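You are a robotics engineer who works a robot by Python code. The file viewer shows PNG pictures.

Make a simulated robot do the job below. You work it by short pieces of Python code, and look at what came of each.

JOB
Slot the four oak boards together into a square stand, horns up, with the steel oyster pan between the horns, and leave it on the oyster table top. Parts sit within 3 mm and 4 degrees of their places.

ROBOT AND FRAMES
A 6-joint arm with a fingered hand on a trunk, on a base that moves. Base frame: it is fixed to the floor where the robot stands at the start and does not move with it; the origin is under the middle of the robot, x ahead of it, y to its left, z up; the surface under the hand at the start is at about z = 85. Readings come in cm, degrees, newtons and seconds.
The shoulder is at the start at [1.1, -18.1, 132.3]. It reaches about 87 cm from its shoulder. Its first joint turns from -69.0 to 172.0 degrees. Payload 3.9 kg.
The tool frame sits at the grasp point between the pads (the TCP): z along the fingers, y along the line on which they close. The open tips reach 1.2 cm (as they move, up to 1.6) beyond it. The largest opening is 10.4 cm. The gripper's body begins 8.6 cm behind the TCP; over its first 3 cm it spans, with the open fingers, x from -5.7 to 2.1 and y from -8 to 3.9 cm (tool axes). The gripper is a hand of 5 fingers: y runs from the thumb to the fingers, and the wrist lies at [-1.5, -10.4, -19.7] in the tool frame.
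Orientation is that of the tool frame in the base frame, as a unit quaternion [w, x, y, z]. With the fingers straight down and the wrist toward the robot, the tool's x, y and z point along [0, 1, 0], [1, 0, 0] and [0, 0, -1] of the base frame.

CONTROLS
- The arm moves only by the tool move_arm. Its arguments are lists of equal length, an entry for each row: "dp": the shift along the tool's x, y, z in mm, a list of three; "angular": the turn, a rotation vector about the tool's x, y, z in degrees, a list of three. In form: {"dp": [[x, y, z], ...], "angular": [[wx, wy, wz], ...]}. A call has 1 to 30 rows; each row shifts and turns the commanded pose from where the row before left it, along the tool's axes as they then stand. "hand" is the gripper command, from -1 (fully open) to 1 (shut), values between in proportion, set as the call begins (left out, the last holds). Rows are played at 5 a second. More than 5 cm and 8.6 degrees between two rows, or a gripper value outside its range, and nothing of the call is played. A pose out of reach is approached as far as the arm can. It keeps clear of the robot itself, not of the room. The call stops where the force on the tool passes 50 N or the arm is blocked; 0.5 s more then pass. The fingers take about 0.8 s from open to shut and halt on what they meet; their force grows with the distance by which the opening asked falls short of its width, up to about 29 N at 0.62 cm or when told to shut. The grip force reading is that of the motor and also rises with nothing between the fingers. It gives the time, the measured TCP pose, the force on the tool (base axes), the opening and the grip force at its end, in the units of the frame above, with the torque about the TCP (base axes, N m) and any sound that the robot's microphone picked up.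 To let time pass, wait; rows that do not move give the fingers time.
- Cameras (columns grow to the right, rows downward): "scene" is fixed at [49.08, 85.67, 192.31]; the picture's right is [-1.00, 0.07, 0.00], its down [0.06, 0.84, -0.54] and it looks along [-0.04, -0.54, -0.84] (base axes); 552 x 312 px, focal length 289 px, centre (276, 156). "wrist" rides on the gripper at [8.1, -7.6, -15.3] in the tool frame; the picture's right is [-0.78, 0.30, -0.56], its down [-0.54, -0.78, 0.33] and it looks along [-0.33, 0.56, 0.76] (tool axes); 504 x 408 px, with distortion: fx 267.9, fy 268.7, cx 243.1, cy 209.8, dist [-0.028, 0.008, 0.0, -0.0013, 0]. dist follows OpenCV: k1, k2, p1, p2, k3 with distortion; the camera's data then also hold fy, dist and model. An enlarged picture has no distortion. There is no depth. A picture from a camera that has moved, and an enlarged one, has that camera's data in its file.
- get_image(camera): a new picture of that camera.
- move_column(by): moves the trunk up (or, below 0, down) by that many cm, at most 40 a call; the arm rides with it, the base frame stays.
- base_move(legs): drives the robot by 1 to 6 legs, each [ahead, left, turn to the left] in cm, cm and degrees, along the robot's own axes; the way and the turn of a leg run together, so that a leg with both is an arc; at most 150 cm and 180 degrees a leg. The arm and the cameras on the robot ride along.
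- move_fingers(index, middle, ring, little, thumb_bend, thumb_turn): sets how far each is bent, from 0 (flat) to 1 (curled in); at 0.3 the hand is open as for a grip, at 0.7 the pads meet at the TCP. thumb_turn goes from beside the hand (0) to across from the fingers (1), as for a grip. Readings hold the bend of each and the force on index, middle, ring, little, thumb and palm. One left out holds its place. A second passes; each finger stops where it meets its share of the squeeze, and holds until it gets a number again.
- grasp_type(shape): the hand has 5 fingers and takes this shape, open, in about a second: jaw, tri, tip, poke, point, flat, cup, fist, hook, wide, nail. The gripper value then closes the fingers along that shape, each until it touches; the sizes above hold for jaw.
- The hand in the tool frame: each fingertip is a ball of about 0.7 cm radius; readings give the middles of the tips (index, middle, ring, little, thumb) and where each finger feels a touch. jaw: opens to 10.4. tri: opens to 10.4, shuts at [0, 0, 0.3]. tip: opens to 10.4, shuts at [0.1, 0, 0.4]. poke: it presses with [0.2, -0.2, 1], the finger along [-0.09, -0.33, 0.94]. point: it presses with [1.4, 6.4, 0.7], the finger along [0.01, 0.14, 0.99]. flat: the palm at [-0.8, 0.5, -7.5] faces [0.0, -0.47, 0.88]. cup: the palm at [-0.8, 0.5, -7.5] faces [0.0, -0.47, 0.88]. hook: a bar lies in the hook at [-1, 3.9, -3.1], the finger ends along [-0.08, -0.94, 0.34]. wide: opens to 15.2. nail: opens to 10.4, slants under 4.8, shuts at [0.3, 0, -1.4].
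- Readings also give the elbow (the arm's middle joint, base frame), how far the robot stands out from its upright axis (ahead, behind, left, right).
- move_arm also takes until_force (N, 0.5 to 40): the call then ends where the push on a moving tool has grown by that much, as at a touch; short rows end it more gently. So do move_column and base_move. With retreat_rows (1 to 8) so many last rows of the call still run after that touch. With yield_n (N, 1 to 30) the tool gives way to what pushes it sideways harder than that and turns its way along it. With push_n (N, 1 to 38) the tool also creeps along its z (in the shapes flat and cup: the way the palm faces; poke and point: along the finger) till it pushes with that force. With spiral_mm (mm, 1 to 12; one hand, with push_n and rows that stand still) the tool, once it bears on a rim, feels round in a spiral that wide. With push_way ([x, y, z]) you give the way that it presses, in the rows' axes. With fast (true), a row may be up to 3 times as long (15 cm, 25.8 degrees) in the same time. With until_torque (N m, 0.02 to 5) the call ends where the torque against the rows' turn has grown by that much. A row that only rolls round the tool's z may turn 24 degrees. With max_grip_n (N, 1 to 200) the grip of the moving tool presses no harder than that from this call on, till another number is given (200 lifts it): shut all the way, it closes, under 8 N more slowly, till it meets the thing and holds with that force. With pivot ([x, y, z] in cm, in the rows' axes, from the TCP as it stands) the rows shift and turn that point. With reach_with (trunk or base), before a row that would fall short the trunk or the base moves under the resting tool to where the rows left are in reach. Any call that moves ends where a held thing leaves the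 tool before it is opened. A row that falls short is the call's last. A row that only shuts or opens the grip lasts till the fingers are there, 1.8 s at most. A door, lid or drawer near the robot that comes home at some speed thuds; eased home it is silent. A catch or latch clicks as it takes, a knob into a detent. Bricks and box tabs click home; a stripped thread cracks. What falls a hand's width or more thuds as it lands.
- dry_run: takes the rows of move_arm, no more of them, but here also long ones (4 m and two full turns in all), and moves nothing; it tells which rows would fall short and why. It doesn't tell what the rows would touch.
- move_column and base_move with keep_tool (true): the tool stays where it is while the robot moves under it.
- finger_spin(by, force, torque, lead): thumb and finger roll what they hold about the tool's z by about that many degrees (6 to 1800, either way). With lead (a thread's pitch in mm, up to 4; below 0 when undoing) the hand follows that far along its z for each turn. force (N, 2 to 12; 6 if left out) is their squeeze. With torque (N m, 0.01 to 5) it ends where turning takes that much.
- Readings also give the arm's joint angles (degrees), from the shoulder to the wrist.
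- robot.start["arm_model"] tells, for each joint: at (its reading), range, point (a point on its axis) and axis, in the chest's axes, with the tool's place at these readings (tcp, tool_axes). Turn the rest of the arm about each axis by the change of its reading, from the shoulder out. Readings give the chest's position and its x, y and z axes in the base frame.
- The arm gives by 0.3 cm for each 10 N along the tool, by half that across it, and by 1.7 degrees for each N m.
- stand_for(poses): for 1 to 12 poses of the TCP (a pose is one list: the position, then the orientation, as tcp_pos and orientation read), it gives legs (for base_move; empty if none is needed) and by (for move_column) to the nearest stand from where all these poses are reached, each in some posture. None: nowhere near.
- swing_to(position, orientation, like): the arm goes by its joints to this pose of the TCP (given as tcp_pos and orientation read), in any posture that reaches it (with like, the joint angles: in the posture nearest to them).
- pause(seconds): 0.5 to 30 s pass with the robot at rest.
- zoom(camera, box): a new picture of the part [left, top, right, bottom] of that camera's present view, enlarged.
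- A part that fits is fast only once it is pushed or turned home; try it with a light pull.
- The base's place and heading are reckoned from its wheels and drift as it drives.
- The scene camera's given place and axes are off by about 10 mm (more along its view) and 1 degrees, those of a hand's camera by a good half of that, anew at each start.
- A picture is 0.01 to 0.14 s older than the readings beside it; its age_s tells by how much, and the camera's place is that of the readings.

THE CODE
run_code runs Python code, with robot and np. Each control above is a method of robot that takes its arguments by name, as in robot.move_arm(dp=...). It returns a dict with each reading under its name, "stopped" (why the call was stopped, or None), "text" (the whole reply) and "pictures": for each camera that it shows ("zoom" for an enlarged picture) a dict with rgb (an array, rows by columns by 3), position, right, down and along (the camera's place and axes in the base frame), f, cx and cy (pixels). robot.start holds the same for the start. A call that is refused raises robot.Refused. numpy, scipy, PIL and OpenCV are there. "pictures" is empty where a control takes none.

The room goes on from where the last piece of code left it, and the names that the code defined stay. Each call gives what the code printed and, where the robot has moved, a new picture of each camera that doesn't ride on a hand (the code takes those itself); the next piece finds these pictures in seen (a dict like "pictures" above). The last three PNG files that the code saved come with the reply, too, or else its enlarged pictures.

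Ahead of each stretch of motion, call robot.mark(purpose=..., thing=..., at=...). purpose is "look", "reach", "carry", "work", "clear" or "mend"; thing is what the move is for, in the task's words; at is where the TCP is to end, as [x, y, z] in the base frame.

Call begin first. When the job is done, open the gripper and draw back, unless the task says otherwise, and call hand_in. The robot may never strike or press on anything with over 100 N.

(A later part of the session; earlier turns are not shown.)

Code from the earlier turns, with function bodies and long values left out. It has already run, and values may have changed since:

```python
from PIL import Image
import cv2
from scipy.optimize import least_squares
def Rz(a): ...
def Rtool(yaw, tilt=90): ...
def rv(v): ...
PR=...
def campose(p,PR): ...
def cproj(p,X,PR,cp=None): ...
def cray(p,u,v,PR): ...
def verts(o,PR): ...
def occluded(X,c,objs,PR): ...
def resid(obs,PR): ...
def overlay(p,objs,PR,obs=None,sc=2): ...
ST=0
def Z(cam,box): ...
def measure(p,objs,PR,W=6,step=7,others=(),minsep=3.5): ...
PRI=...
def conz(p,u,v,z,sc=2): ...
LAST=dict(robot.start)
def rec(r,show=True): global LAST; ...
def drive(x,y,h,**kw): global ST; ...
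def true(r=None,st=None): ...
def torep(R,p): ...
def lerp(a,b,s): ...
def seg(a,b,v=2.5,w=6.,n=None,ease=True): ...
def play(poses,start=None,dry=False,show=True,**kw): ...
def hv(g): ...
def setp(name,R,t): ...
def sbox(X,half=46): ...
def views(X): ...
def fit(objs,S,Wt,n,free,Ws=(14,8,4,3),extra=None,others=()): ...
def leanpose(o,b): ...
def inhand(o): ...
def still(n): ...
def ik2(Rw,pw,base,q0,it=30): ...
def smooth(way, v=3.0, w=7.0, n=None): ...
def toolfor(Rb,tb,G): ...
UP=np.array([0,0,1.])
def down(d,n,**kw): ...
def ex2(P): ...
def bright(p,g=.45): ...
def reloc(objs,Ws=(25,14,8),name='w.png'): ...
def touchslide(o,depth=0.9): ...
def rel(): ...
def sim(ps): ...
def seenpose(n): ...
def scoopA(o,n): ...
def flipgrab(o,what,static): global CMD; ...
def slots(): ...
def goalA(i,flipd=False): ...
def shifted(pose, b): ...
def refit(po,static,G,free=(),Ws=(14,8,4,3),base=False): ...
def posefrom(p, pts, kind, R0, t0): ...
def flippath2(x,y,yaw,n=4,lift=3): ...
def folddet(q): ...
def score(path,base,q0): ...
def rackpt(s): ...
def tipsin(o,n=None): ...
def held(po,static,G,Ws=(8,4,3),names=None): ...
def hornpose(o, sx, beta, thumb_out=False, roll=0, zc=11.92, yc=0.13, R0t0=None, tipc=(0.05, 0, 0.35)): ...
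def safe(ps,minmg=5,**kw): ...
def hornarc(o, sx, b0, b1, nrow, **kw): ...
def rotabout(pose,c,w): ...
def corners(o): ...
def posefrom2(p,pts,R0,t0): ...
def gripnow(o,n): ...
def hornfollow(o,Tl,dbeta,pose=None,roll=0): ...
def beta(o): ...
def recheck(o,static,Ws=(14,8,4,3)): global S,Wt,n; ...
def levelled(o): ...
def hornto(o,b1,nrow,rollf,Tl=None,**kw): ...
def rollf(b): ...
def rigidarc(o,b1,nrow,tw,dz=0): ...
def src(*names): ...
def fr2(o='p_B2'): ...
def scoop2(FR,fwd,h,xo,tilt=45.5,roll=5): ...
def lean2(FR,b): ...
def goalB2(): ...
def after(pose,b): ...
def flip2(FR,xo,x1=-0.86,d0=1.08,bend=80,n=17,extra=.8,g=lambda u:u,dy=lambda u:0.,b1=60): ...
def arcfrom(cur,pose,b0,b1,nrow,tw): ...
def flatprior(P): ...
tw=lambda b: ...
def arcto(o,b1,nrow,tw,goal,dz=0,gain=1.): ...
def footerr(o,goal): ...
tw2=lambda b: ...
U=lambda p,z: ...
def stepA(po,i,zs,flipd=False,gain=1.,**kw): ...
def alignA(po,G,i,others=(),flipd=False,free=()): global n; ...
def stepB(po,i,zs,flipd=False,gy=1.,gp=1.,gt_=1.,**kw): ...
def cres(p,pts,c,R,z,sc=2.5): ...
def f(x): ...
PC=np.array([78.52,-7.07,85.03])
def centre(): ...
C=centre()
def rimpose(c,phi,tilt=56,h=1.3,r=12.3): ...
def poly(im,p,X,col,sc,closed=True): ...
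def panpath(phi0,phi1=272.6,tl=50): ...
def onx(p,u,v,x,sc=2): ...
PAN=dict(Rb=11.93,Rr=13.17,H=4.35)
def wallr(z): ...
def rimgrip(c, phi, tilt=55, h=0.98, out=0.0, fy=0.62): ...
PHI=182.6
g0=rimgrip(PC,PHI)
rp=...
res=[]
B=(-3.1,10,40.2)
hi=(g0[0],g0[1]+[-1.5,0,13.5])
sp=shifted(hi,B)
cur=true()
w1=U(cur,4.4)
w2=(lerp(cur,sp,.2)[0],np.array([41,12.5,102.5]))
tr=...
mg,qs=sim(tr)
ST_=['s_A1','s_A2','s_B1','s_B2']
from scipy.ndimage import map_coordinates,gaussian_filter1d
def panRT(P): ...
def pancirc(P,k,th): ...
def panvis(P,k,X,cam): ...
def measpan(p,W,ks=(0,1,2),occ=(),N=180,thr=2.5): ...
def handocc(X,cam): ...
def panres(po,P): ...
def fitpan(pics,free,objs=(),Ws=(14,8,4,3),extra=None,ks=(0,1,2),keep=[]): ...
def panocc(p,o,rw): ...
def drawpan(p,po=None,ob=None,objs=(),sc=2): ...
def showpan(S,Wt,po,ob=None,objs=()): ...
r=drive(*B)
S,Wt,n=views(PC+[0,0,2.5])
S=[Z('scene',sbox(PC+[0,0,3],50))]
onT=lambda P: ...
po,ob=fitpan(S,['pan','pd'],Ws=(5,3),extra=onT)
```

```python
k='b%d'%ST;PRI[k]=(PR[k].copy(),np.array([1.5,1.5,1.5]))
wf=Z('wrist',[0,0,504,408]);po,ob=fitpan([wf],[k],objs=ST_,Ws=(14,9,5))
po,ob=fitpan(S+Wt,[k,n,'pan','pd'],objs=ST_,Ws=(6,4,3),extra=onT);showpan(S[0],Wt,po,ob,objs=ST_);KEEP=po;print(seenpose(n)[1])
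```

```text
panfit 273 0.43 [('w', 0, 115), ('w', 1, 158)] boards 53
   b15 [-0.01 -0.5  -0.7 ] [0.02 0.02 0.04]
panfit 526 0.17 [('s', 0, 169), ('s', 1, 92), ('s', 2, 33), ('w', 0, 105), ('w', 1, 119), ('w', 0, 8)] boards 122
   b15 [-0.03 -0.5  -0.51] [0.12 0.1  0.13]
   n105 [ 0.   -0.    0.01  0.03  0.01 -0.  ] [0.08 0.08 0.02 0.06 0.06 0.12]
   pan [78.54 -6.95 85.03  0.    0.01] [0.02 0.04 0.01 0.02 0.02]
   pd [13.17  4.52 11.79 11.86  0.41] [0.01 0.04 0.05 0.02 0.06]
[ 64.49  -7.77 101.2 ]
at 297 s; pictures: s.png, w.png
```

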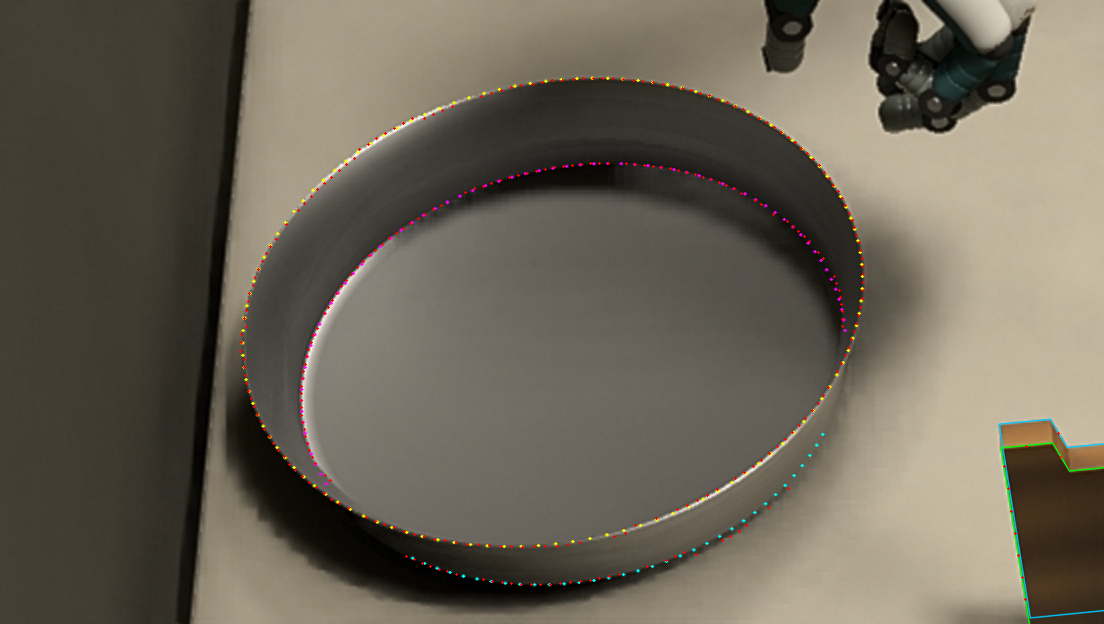

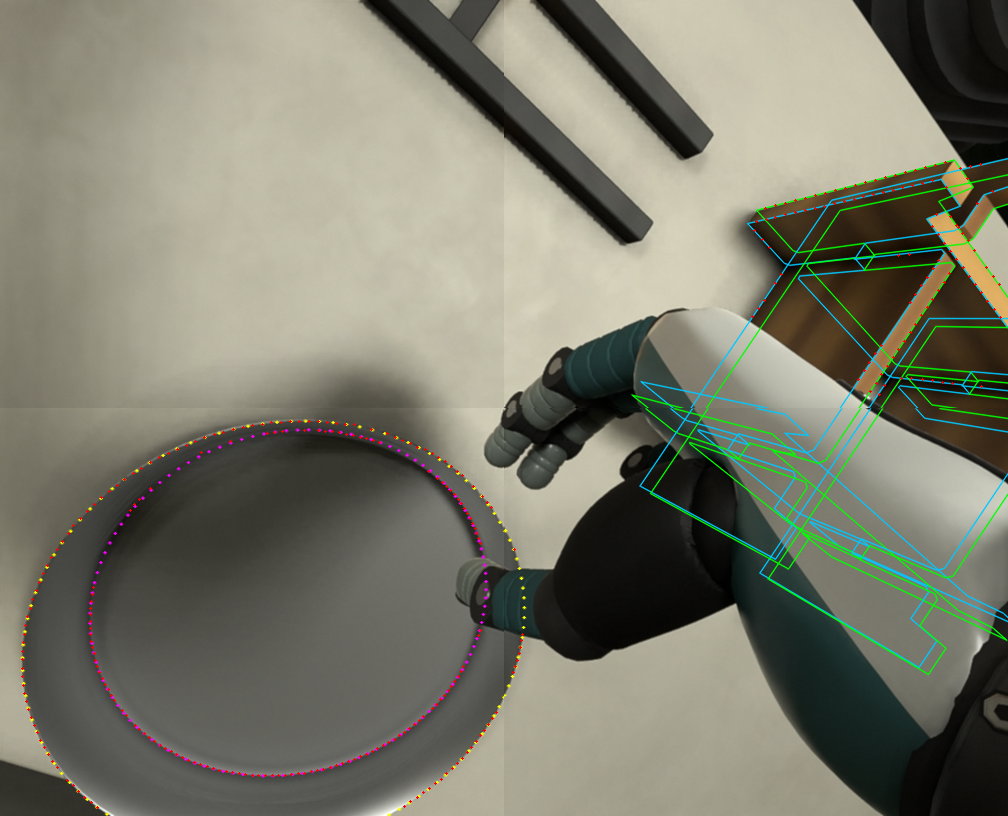

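```python
PC=PR['pan'][:3].copy();PAN=dict(Rb=11.8,Rr=13.2,H=4.5)
g0=rimgrip(PC,PHI,55,h=1.15,out=-.05);E=Rz(PHI)@[1,0,0];WD=E*np.sin(np.radians(17.3))+UP*np.cos(np.radians(17.3))
A=lambda p,s:(p[0],p[1]+WD*s)
cur=seenpose(n);ps=smooth([cur,A(g0,9),A(g0,5.6)],v=2.2,w=5)
r=safe(ps,start=cur,hand=hv(1.45));print(r['fingertips'])
def tipspan(n=None):
    R,t=seenpose(n) if n else true();Rp,tp_=panRT(PR);T=(np.array(LAST['fingertips'])[[0,1,4]]@R.T+t-tp_)@Rp
    rr=np.hypot(T[:,0],T[:,1]);print('tips: height',T[:,2].round(2),'off wall (normal)',((rr-wallr(T[:,2]))*np.cos(np.radians(17.3))).round(2),'angle',(np.degrees(np.arctan2(T[:,1],T[:,0]))%360).round(1))
S,Wt,n=views(PC+[0,0,2.5]);S=[Z('scene',sbox(PC+[-3,0,3],54))]
po,ob=fitpan(S+Wt,[n],objs=ST_,Ws=(8,4,3));showpan(S[0],Wt,po,ob,objs=ST_);tipspan(n);print(seenpose(n)[1]-A(g0,5.6)[1])
```

```text
{'t': 299.2, 'stopped': None, 'tcp_pos': [64.75, -6.92, 92.13], 'ft_force': [0.3, 0.3, 0.4], 'torque': [-0.04, 0.0, -0.01], 'finger_gap': 1.46, 'grasp_force': 0.0, 'finger forces': [0.0, 0.0, 0.1, 0.0, 0.0, 0.0], 'joint angles': [-33.2, 111.9, 0.0, 73.8, -58.1, 62.2, 19.7]}
[[0.85, 1.56, 0.36], [-0.92, 1.41, 0.47], [-2.42, -0.74, -5.5], [-3.57, -0.8, -6.23], [-0.01, -1.48, 0.3]]
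panfit 371 0.22 [('s', 0, 157), ('s', 1, 88), ('s', 2, 39), ('w', 0, 36), ('w', 1, 24), ('w', 0, 11), ('w', 1, 16)] boards 91
   n106 [ 0.01 -0.09 -0.1  -0.01  0.06  0.04] [0.02 0.03 0.03 0.08 0.05 0.02]
tips: height [5.8 5.8 7.6] off wall (normal) [ 1.47  1.28 -1.44] angle [186.2 179.4 183. ]
[ 0.06 -0.1  -0.18]
at 299 s; pictures: scene, s.png, w.png
```

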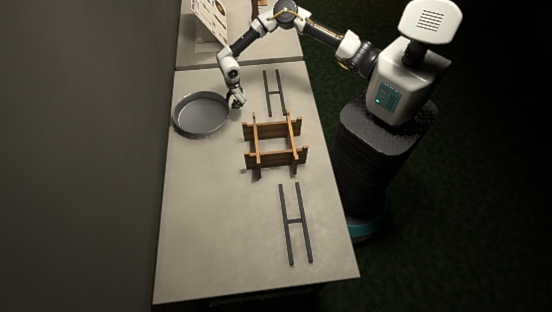

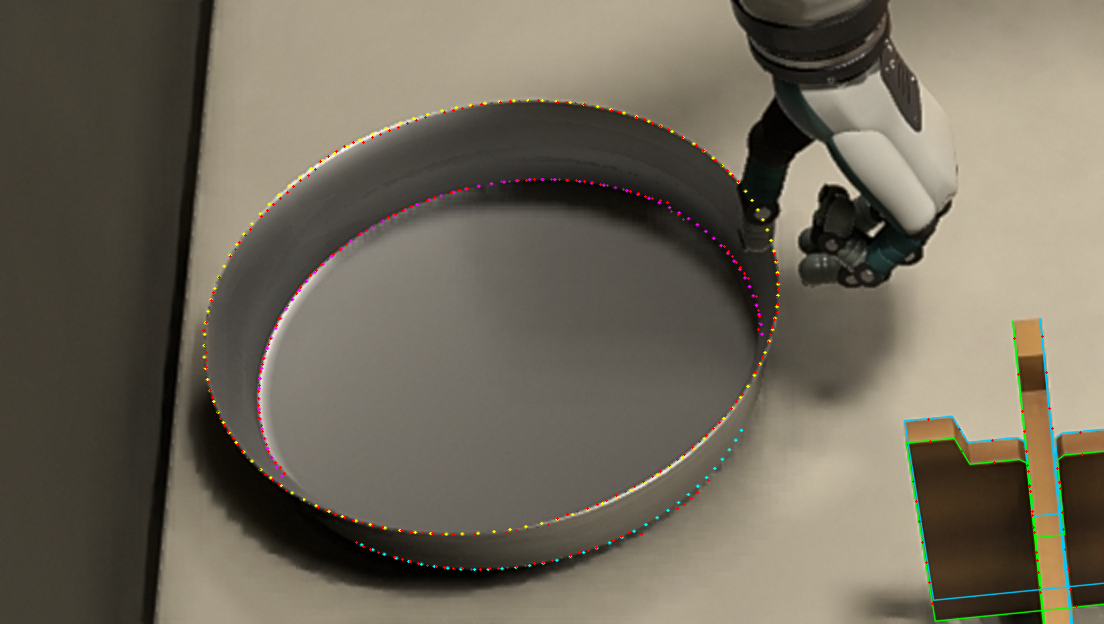

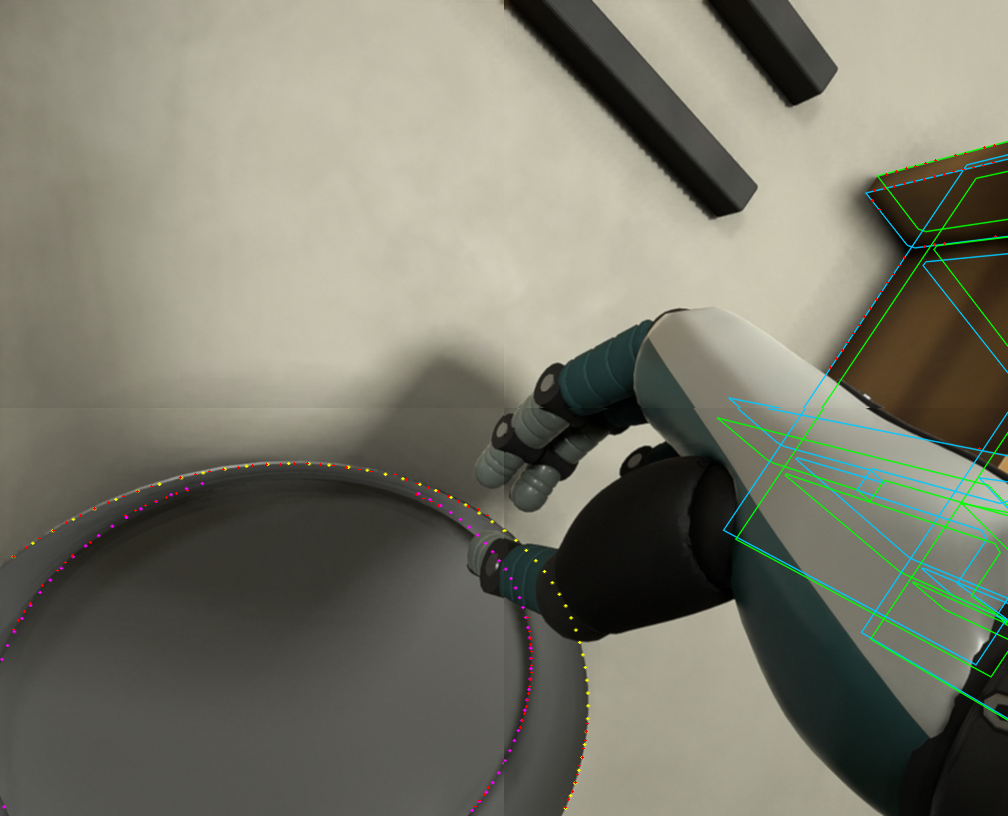

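```python
cur=seenpose(n);ps=[A(g0,s) for s in(5.1,4.6,4.1,3.6,3.1,2.6,2.1,1.6,1.2,.85,.55,.35,.2,.1)]
r=safe(ps,start=cur,until_force=2.0);print(r.get('touch'))
def panlook(free=('pan',),extra=None,Ws=(8,4,3),half=54,objs=None):
    global n,S,Wt
    X=PR['pan'][:3];S,Wt,n=views(X+[0,0,2.5]);S=[Z('scene',sbox(X+[-3,0,3],half))]
    po,ob=fitpan(S+Wt,list(free)+[n],objs=ST_,Ws=Ws,extra=extra);showpan(S[0],Wt,po,ob,objs=ST_ if objs is None else objs);tipspan(n)
panlook(extra=onT,objs=[])
```

```text
{'t': 302.5, 'stopped': None, 'tcp_pos': [66.32, -6.78, 87.15], 'ft_force': [0.3, 0.2, 0.5], 'torque': [-0.03, 0.0, -0.01], 'finger_gap': 1.47, 'grasp_force': 0.0, 'finger forces': [0.0, 0.0, 0.0, 0.0, 0.5, 0.0], 'joint angles': [-48.4, 117.3, 0.0, 68.5, -44.4, 52.7, 12.2]}
[None, None, None, None, [-0.04, -0.93, 0.03]]
panfit 320 0.24 [('s', 0, 158), ('s', 1, 77), ('s', 2, 37), ('w', 0, 21), ('w', 1, 10), ('w', 0, 6), ('w', 1, 11)] boards 81
   pan [78.53 -6.93 85.03  0.01  0.  ] [0.01 0.02 0.01 0.02 0.02]
   n107 [ 0.04 -0.02  0.   -0.05 -0.04 -0.03] [0.03 0.03 0.04 0.09 0.07 0.04]
tips: height [0.93 0.92 2.72] off wall (normal) [ 1.34  1.16 -1.56] angle [186.2 178.7 182.6]
at 302 s; pictures: scene, s.png, w.png
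```

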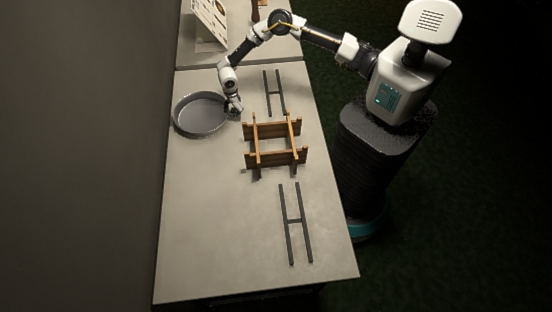

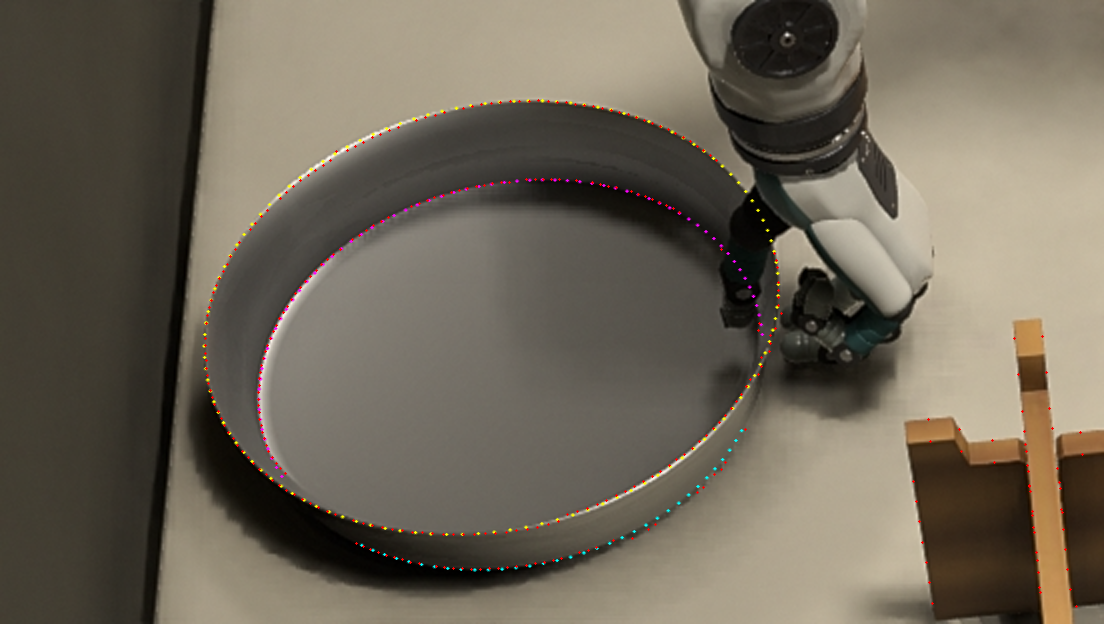

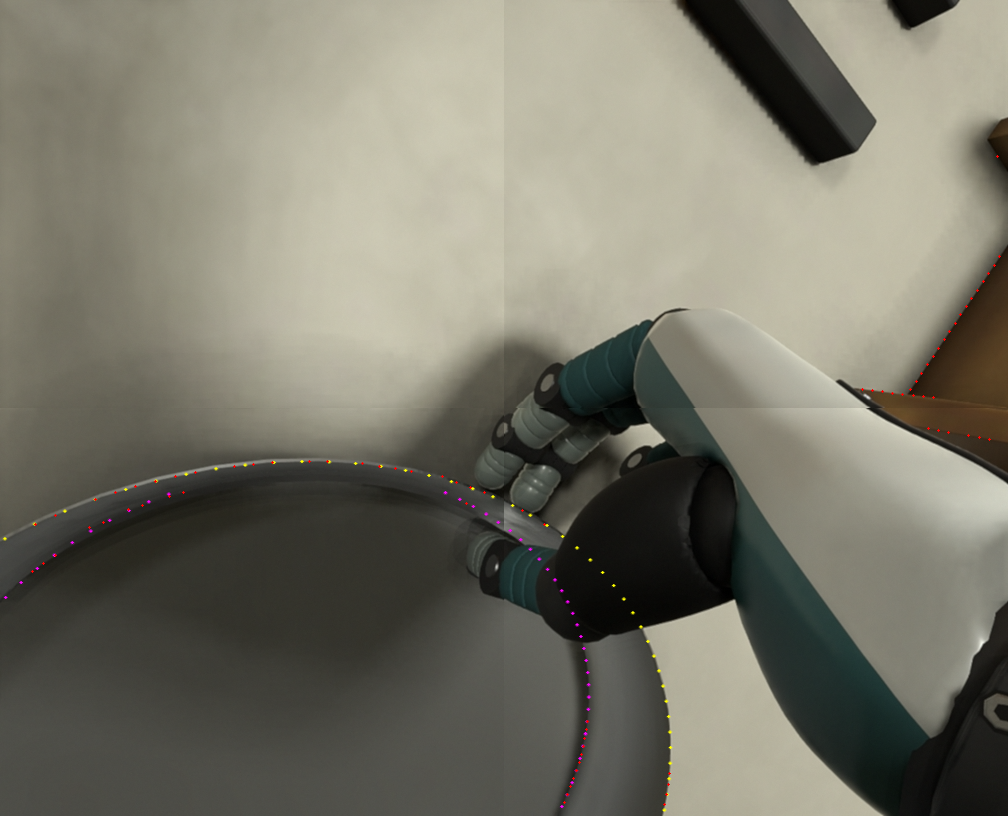

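```python
cur=true();r=play([U(cur,-.15)]*5,hand=1,max_grip_n=14);print(r.get('touch'),r['fingertips'],r['bend'])
def touchpan(n):
    R,t=seenpose(n);Rp,tp_=panRT(PR)
    for nm,x,c in zip('imrlt',LAST.get('touch') or [],LAST['fingertips']):
        if x is not None:
            T=(R@np.array(x)+t-tp_)@Rp;c=(R@np.array(c)+t-tp_)@Rp;print('  touch',nm,'r %.2f z %.2f'%(np.hypot(*T[:2]),T[2]),' tip r %.2f z %.2f'%(np.hypot(*c[:2]),c[2]))
panlook(objs=[]);touchpan(n)
```

```text
{'t': 303.9, 'stopped': None, 'tcp_pos': [66.24, -6.69, 86.81], 'ft_force': [2.4, 0.5, 2.2], 'torque': [0.02, 0.12, -0.01], 'finger_gap': 0.28, 'grasp_force': 14.0, 'finger forces': [4.5, 5.9, 0.1, 0.0, 12.7, 0.0], 'joint angles': [-48.7, 117.4, 0.0, 68.3, -44.0, 52.7, 12.0]}
[[0.69, -0.1, 0.67], [-0.39, 0.04, 0.99], None, None, [0.03, -0.78, 0.01]] [[0.76, 0.29, 0.32], [-0.94, 0.34, 0.17], [-2.56, -0.77, -6.14], [-3.61, -0.82, -6.7], [0.05, -1.25, 0.34]] [0.71, 0.71, 0.99, 1.0, 0.66, 1.0]
panfit 325 0.26 [('s', 0, 155), ('s', 1, 77), ('s', 2, 40), ('w', 0, 24), ('w', 1, 9), ('w', 0, 10), ('w', 1, 10)] boards 85
   pan [78.51 -6.98 84.96  0.11  0.31] [0.01 0.03 0.03 0.07 0.1 ]
   n108 [-0.02 -0.03  0.   -0.03  0.05 -0.04] [0.03 0.04 0.04 0.09 0.08 0.05]
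tips: height [1.34 1.44 2.22] off wall (normal) [ 0.37  0.49 -1.12] angle [185.5 177.8 182.2]
  touch i r 12.08 z 1.28  tip r 12.60 z 1.34
  touch m r 12.01 z 0.94  tip r 12.76 z 1.44
  touch t r 11.89 z 2.22  tip r 11.32 z 2.22
at 304 s; pictures: scene, s.png, w.png
```

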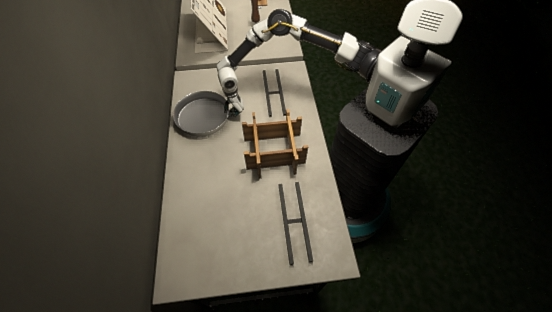

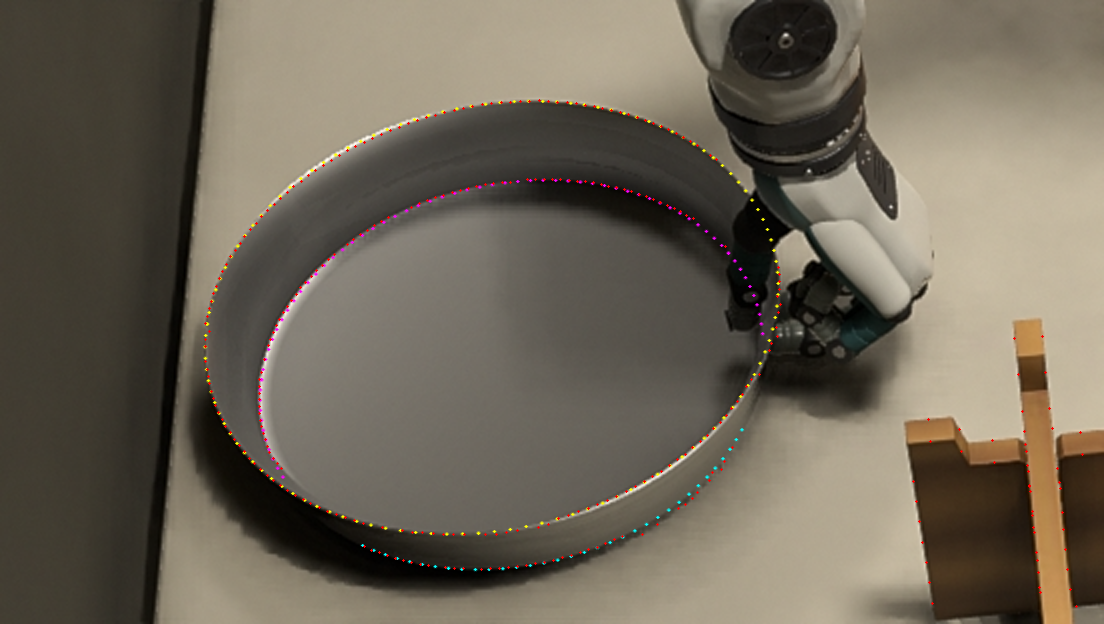

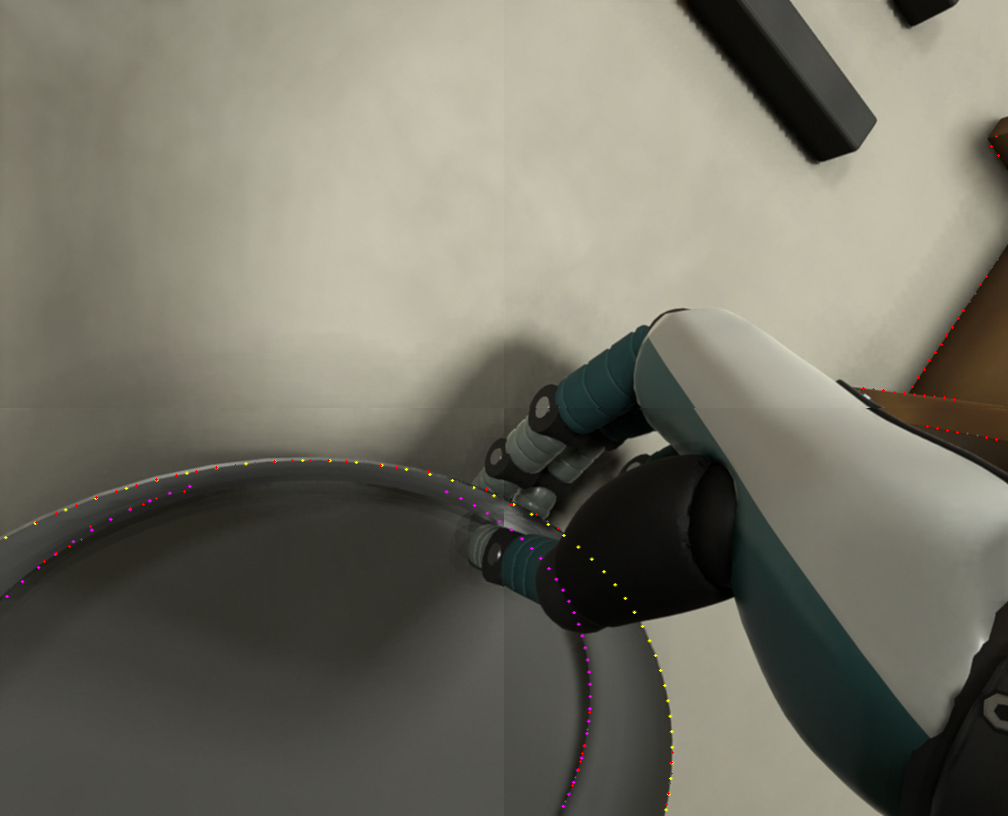

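```python
robot.mark(purpose='carry',thing='steel oyster pan onto the stand',at=rimgrip(C+UP*11,PHI,55,h=1.3)[1].round(1).tolist())
cur=true();r=safe([U(cur,z) for z in(.2,.6,1.1,1.6,2.1,2.5,2.5,2.5,2.5)]);print(r.get('touch'),r['fingertips'],r['bend']);print([l for l in r['text'].split('\n') if 'mean' in l or 'sound' in l])
PR['pan']=PR['pan']+[0,0,1.2,0,5.5];panlook(objs=[],Ws=(20,14,8,4,3));touchpan(n)
```

```text
{'t': 306.1, 'stopped': None, 'tcp_pos': [66.24, -6.69, 89.54], 'ft_force': [-0.7, -0.8, -2.3], 'torque': [-0.01, 0.19, -0.01], 'finger_gap': 0.28, 'grasp_force': 13.9, 'finger forces': [5.7, 9.1, 0.1, 0.0, 14.0, 0.0], 'joint angles': [-43.5, 116.3, 0.0, 69.1, -47.9, 56.9, 13.9]}
[[0.8, -0.03, 0.59], [-0.5, 0.26, 0.99], None, None, [-0.08, -0.78, 0.19]] [[0.84, 0.43, 0.25], [-1.01, 0.42, 0.19], [-2.47, -0.35, -6.63], [-3.73, -0.61, -7.17], [-0.02, -1.25, 0.27]] [0.71, 0.71, 1.0, 1.0, 0.66, 1.0]
['mean force: [-0.11, -0.14, -3.28]']
panfit 329 0.17 [('s', 0, 151), ('s', 1, 75), ('s', 2, 52), ('w', 0, 27), ('w', 1, 7), ('w', 0, 6), ('w', 1, 11)] boards 98
   pan [78.18 -6.91 86.17  0.22  5.9 ] [0.01 0.03 0.03 0.06 0.09]
   n109 [ 0.03 -0.07  0.05 -0.    0.09  0.05] [0.03 0.04 0.04 0.08 0.07 0.04]
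tips: height [1.69 1.73 2.76] off wall (normal) [ 0.31  0.34 -1.27] angle [186.2 177.8 182.2]
  touch i r 12.08 z 1.73  tip r 12.65 z 1.69
  touch m r 12.03 z 1.23  tip r 12.70 z 1.73
  touch t r 11.74 z 2.52  tip r 11.33 z 2.76
at 306 s; pictures: scene, s.png, w.png
```

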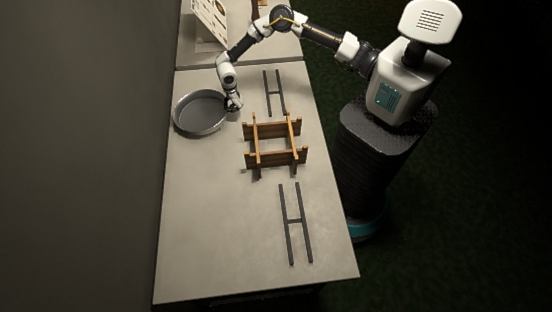

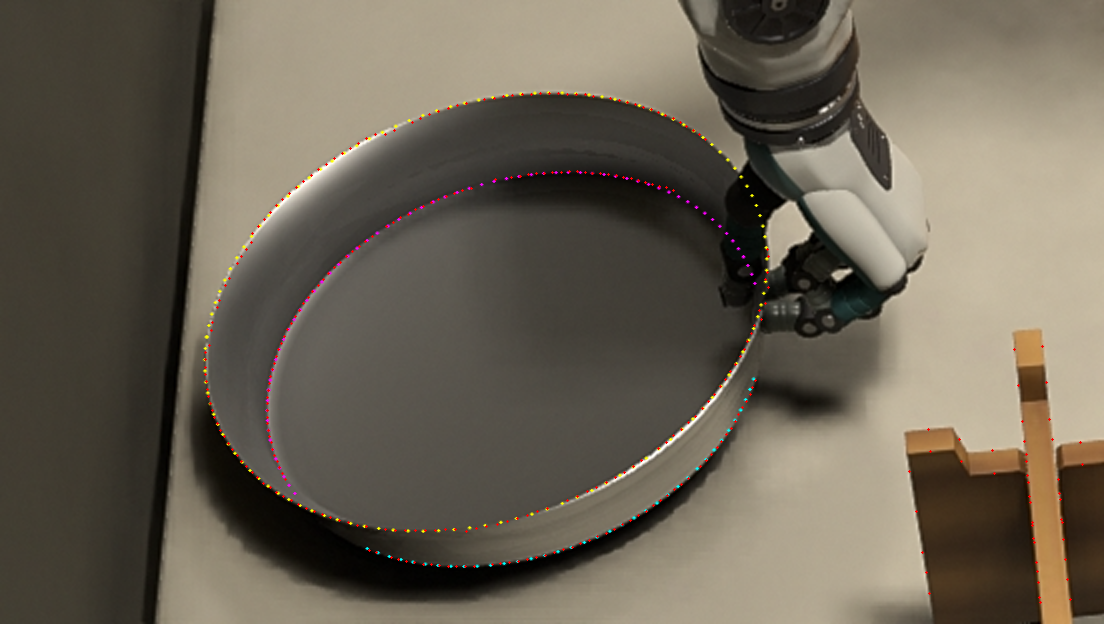

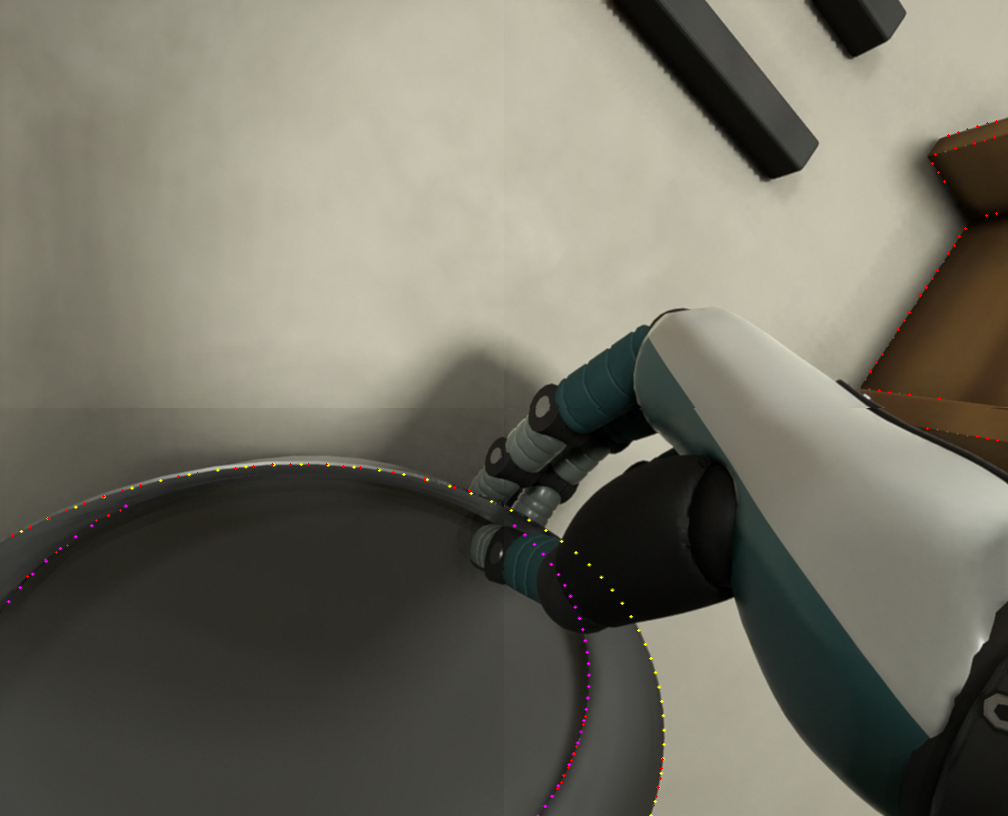

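```python
cur=true();AX=np.cross(UP,E)  # turning about AX tips the wrist outward
c=cur[1]+cur[0]@np.array([0,-.6,.3])
ps=[rotabout(cur,c,AX*a) for a in(1.5,3.5,5.5,7.5,9,10,10,10,10)];print(ps[-1][0][:,2],cur[0][:,2])
assert ps[-1][0][2,2]>cur[0][2,2]
r=safe(ps);print(r.get('touch'),r['fingertips'],r['bend']);print([l for l in r['text'].split('\n') if 'mean' in l or 'sound' in l])
panlook(objs=[],Ws=(20,14,8,4,3));touchpan(n)
Image.fromarray(cv2.resize(bright(Z('wrist',[200,200,330,330]),.55),None,fx=2,fy=2,interpolation=cv2.INTER_CUBIC)).save('w.png')
```

```text
[ 0.7   0.03 -0.71] [ 0.57  0.02 -0.82]
{'t': 308.1, 'stopped': None, 'tcp_pos': [66.35, -6.74, 89.42], 'ft_force': [-1.0, -0.4, -3.6], 'torque': [0.01, 0.15, -0.01], 'finger_gap': 0.2, 'grasp_force': 14.0, 'finger forces': [5.9, 7.0, 0.1, 0.1, 11.2, 0.0], 'joint angles': [-34.5, 109.6, 0.0, 77.9, -67.0, 49.4, 26.4]}
[[0.68, 0.01, 0.5], [-0.7, 0.02, 0.83], None, None, [-0.11, -0.56, -0.07]] [[0.85, 0.51, 0.38], [-1.01, 0.42, 0.19], [-2.47, -0.35, -6.63], [-3.73, -0.61, -7.17], [-0.18, -1.06, 0.22]] [0.7, 0.71, 1.0, 1.0, 0.68, 1.0]
['mean force: [-0.44, -0.09, -2.78]']
panfit 376 0.19 [('s', 0, 155), ('s', 1, 86), ('s', 2, 50), ('w', 0, 30), ('w', 1, 25), ('w', 2, 13), ('w', 0, 7), ('w', 1, 10)] boards 74
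   pan [78.5  -6.81 85.65  0.31  3.39] [0.01 0.03 0.03 0.06 0.08]
   n110 [ 0.03 -0.1  -0.05 -0.02  0.03  0.05] [0.03 0.04 0.03 0.08 0.07 0.06]
tips: height [2.36 2.54 3.63] off wall (normal) [ 0.13  0.14 -1.17] angle [187.1 178.7 182.4]
  touch i r 12.23 z 2.65  tip r 12.67 z 2.36
  touch m r 11.98 z 2.41  tip r 12.74 z 2.54
  touch t r 12.25 z 3.45  tip r 11.70 z 3.63
at 308 s; pictures: scene, s.png, w.png
```

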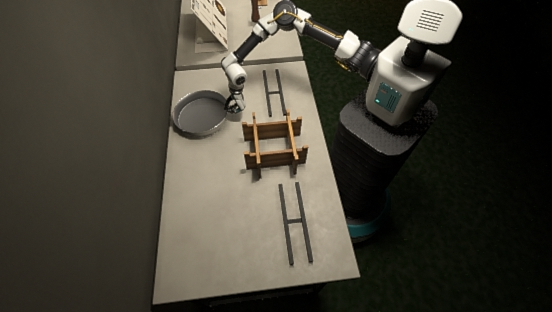

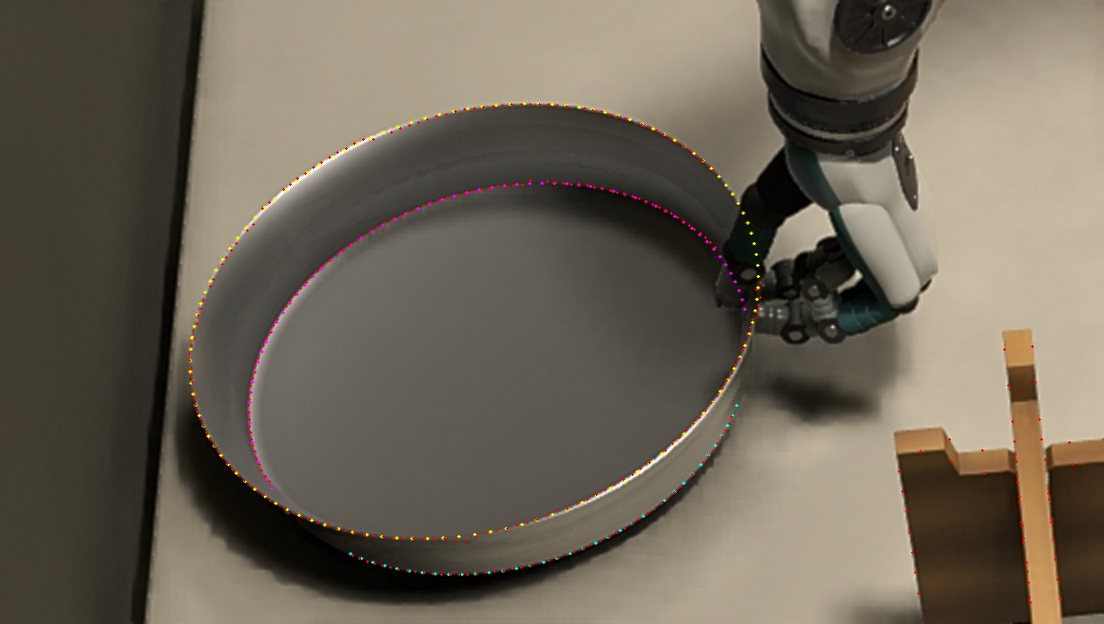

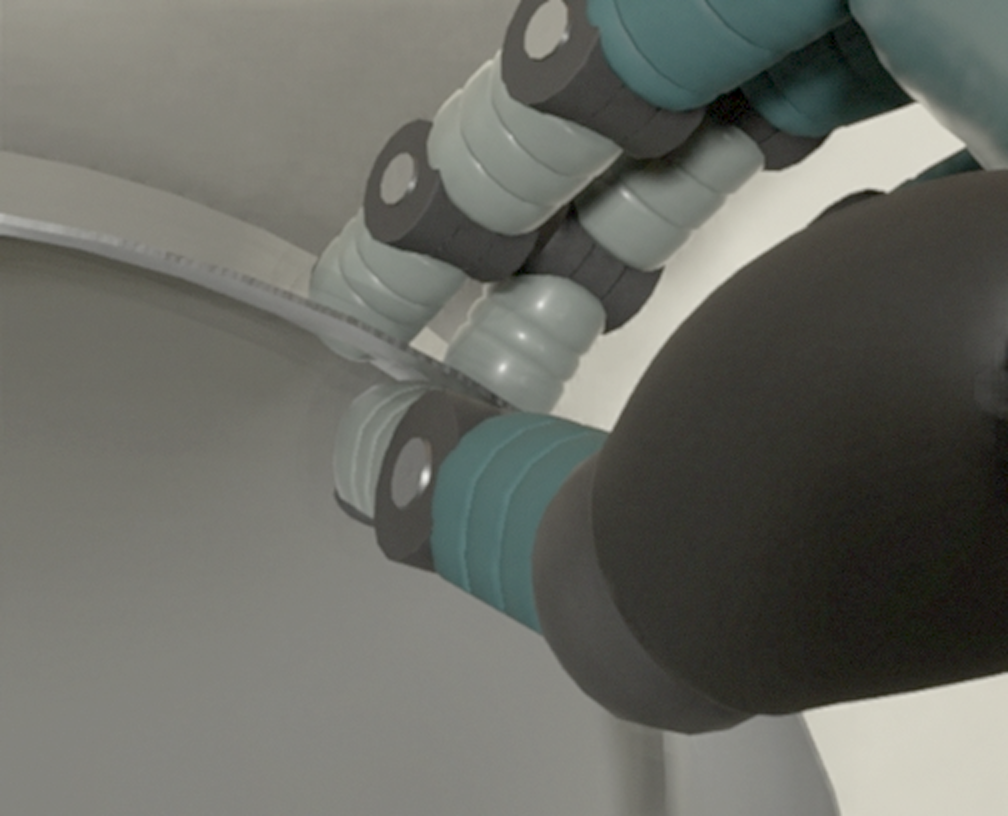

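```python
def wallr(z): return np.interp(z,[0,.4,1.5,2.5,3.45,4.5],[11.8,12.0,12.05,12.15,12.5,13.2])
PC=np.array([PR['pan'][0],PR['pan'][1],85.03])
for tl in(60,64,68,72,76,82):
    g=rimgrip(PC,PHI,tl,h=1.4,fy=.45);mg,qs=sim([lerp(true(),g,s) for s in(.3,.6,1)]);print(tl,round(mg,1),qs[-1].round(),play(seg(true(),g),dry=True)[:50].replace('\n',' '))
RK=Z('scene',sbox(np.array([43,-20,87.]),46));im=cv2.resize(bright(RK,.6),None,fx=2,fy=2,interpolation=cv2.INTER_CUBIC);Image.fromarray(im).save('a.png')
Image.fromarray(cv2.resize(bright(Z('scene',sbox(np.array([68,-2,88.]),23)),.6),None,fx=2,fy=2,interpolation=cv2.INTER_CUBIC)).save('b.png')
```

```text
60 12.0 [-54. 121.   0.  63. -35.  58.   7.] every row is in reach fingertips at the last pose,
64 7.7 [-58. 123.   0.  58. -30.  63.   3.] every row is in reach fingertips at the last pose,
68 3.3 [-63. 125.   0.  53. -24.  69.  -0.] every row is in reach fingertips at the last pose,
72 -2.1 [-68. 128.   0.  46. -19.  76.  -3.] every row is in reach fingertips at the last pose,
76 -8.7 [-75. 130.   0.  38. -13.  83.  -6.] every row is in reach fingertips at the last pose,
82 -30.8 [-95. 133.   0.  10.   1. 103. -11.] would fall short: row 6, 7 (row 6: joint 1 at its
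at 308 s; pictures: scene, a.png, b.png
```

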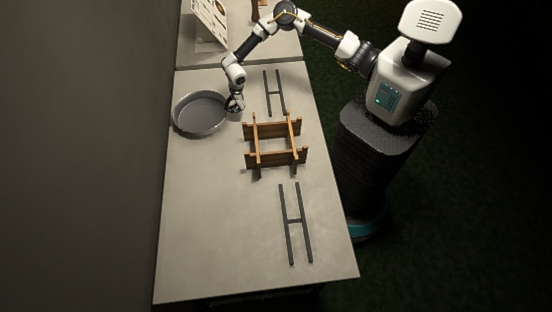

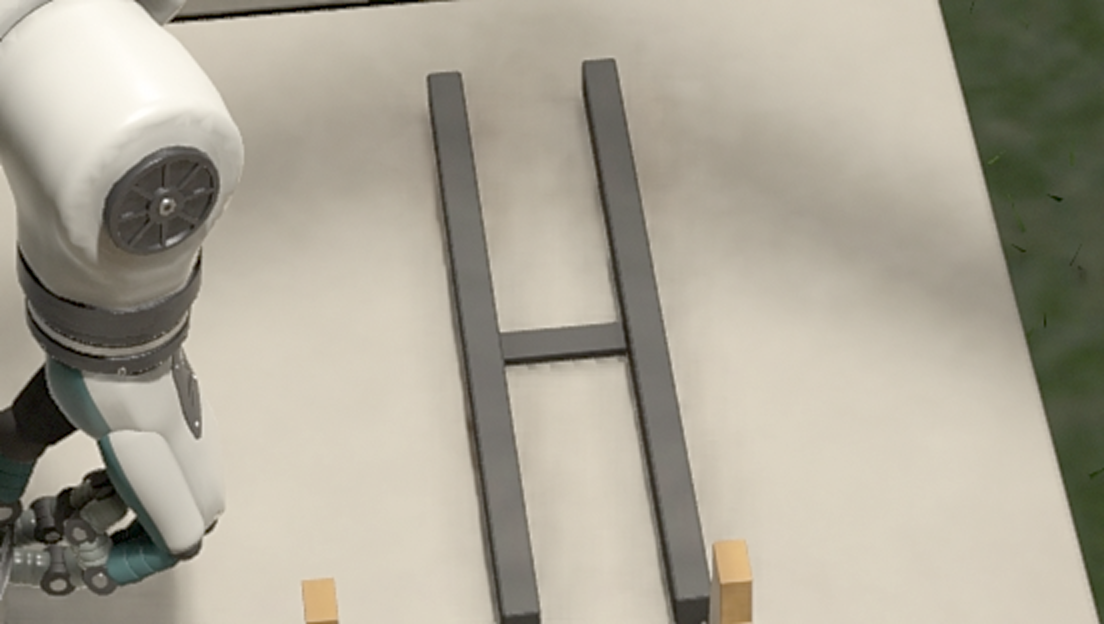

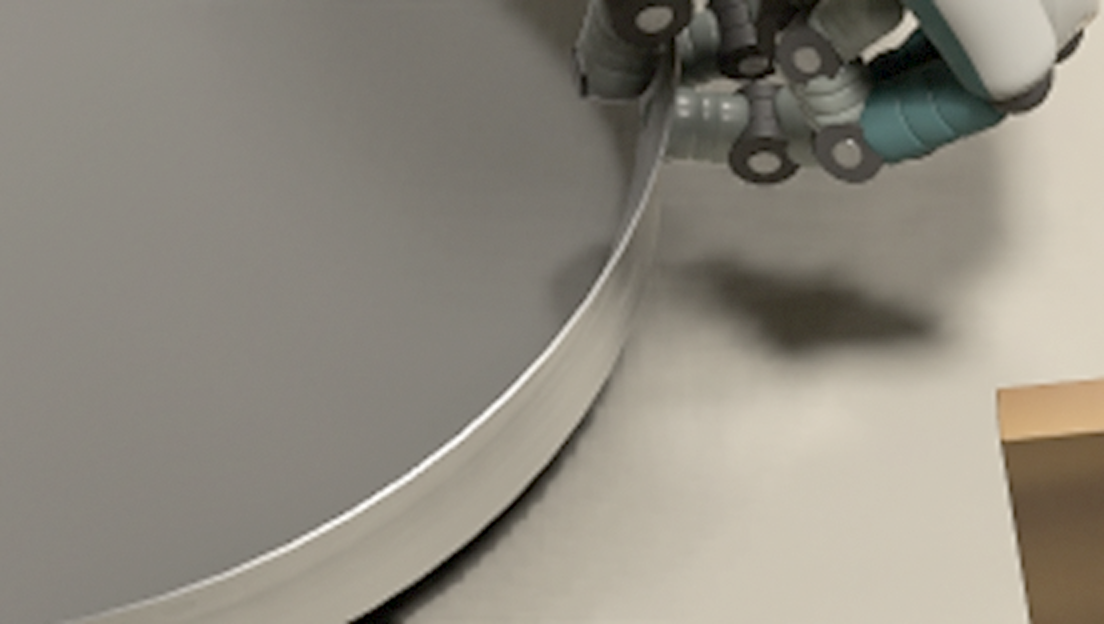

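```python
print([conz(RK,u,v,86.8).round(2)[:2] for u,v in((428,75),(462,72),(503,613),(538,611),(583,62),(616,59),(673,598),(707,596))])
RC=np.mean([conz(RK,u,v,86.8) for u,v in((428,75),(462,72),(503,613),(538,611),(583,62),(616,59),(673,598),(707,596))],0);print(RC)
cur=true();c=cur[1]+cur[0]@np.array([0,-.3,.3]);dv=Rz(192)@[1,0,0]
def mv(a,d,z,yw=0): q=rotabout(rotabout(cur,c,AX*a),c,UP*yw);return q[0],q[1]+dv*d+UP*z
ps=[mv(-1,.1,-.35),mv(-3,.5,-.8),mv(-5,1.3,-1.15,.5),mv(-8,2.5,-1.3,1.5),mv(-11,4,-1.3,3),mv(-14,5.6,-1.3,4),mv(-17,7.1,-1.35,5),mv(-19,8.3,-1.4,6),mv(-20,9,-1.45,6)]
mg,qs=sim(ps);print(mg,[round(folddet(q)) for q in qs])
robot.mark(purpose='carry',thing='steel oyster pan onto the empty rack, to get the fingers under it',at=ps[-1][1].round(1).tolist())
r=safe(ps);print(r.get('touch'),r['fingertips'])
PR['pan']=np.r_[PC+dv*9+[0,.8,0],0,0];panlook(objs=[],Ws=(25,20,14,8,4,3));touchpan(n)
```

```text
[array([ 48.03, -35.92]), array([ 46.5, -36. ]), array([46.61, -4.28]), array([45.2 , -4.27]), array([ 41.02, -36.24]), array([ 39.52, -36.32]), array([39.74, -4.54]), array([38.37, -4.54])]
[ 43.12 -20.27  86.8 ]
19.94916869745547 [16, 17, 16, 16, 15, 13, 12, 11, 10]
{'t': 310.3, 'stopped': None, 'tcp_pos': [57.61, -8.76, 88.11], 'ft_force': [2.0, 0.8, 2.2], 'torque': [0.01, -0.04, -0.02], 'finger_gap': 0.12, 'grasp_force': 13.9, 'finger forces': [3.9, 5.6, 0.1, 0.1, 12.4, 0.1], 'joint angles': [-26.9, 101.1, 0.0, 80.6, -69.9, 72.8, 19.4]}
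[[0.71, -0.08, 0.43], [-0.77, -0.23, 0.21], None, None, [-0.2, -0.39, 0.23]] [[0.85, 0.51, 0.38], [-0.78, 0.25, 0.23], [-2.47, -0.35, -6.63], [-3.73, -0.61, -7.17], [-0.02, -0.97, 0.25]]
panfit 340 0.22 [('s', 0, 157), ('s', 1, 82), ('s', 2, 42), ('w', 0, 26), ('w', 1, 14), ('w', 0, 9), ('w', 1, 10)] boards 120
   pan [69.81 -7.72 85.02  0.16  0.14] [0.01 0.02 0.02 0.07 0.1 ]
   n111 [-0.01 -0.05  0.02 -0.03  0.01 -0.01] [0.03 0.03 0.04 0.09 0.1  0.03]
tips: height [2.52 2.76 3.27] off wall (normal) [ 0.7   0.46 -0.81] angle [191.5 184.2 187.6]
  touch i r 12.33 z 2.73  tip r 12.89 z 2.52
  touch m r 12.31 z 2.98  tip r 12.73 z 2.76
  touch t r 12.12 z 3.04  tip r 11.59 z 3.27
at 310 s; pictures: scene, s.png, w.png
```

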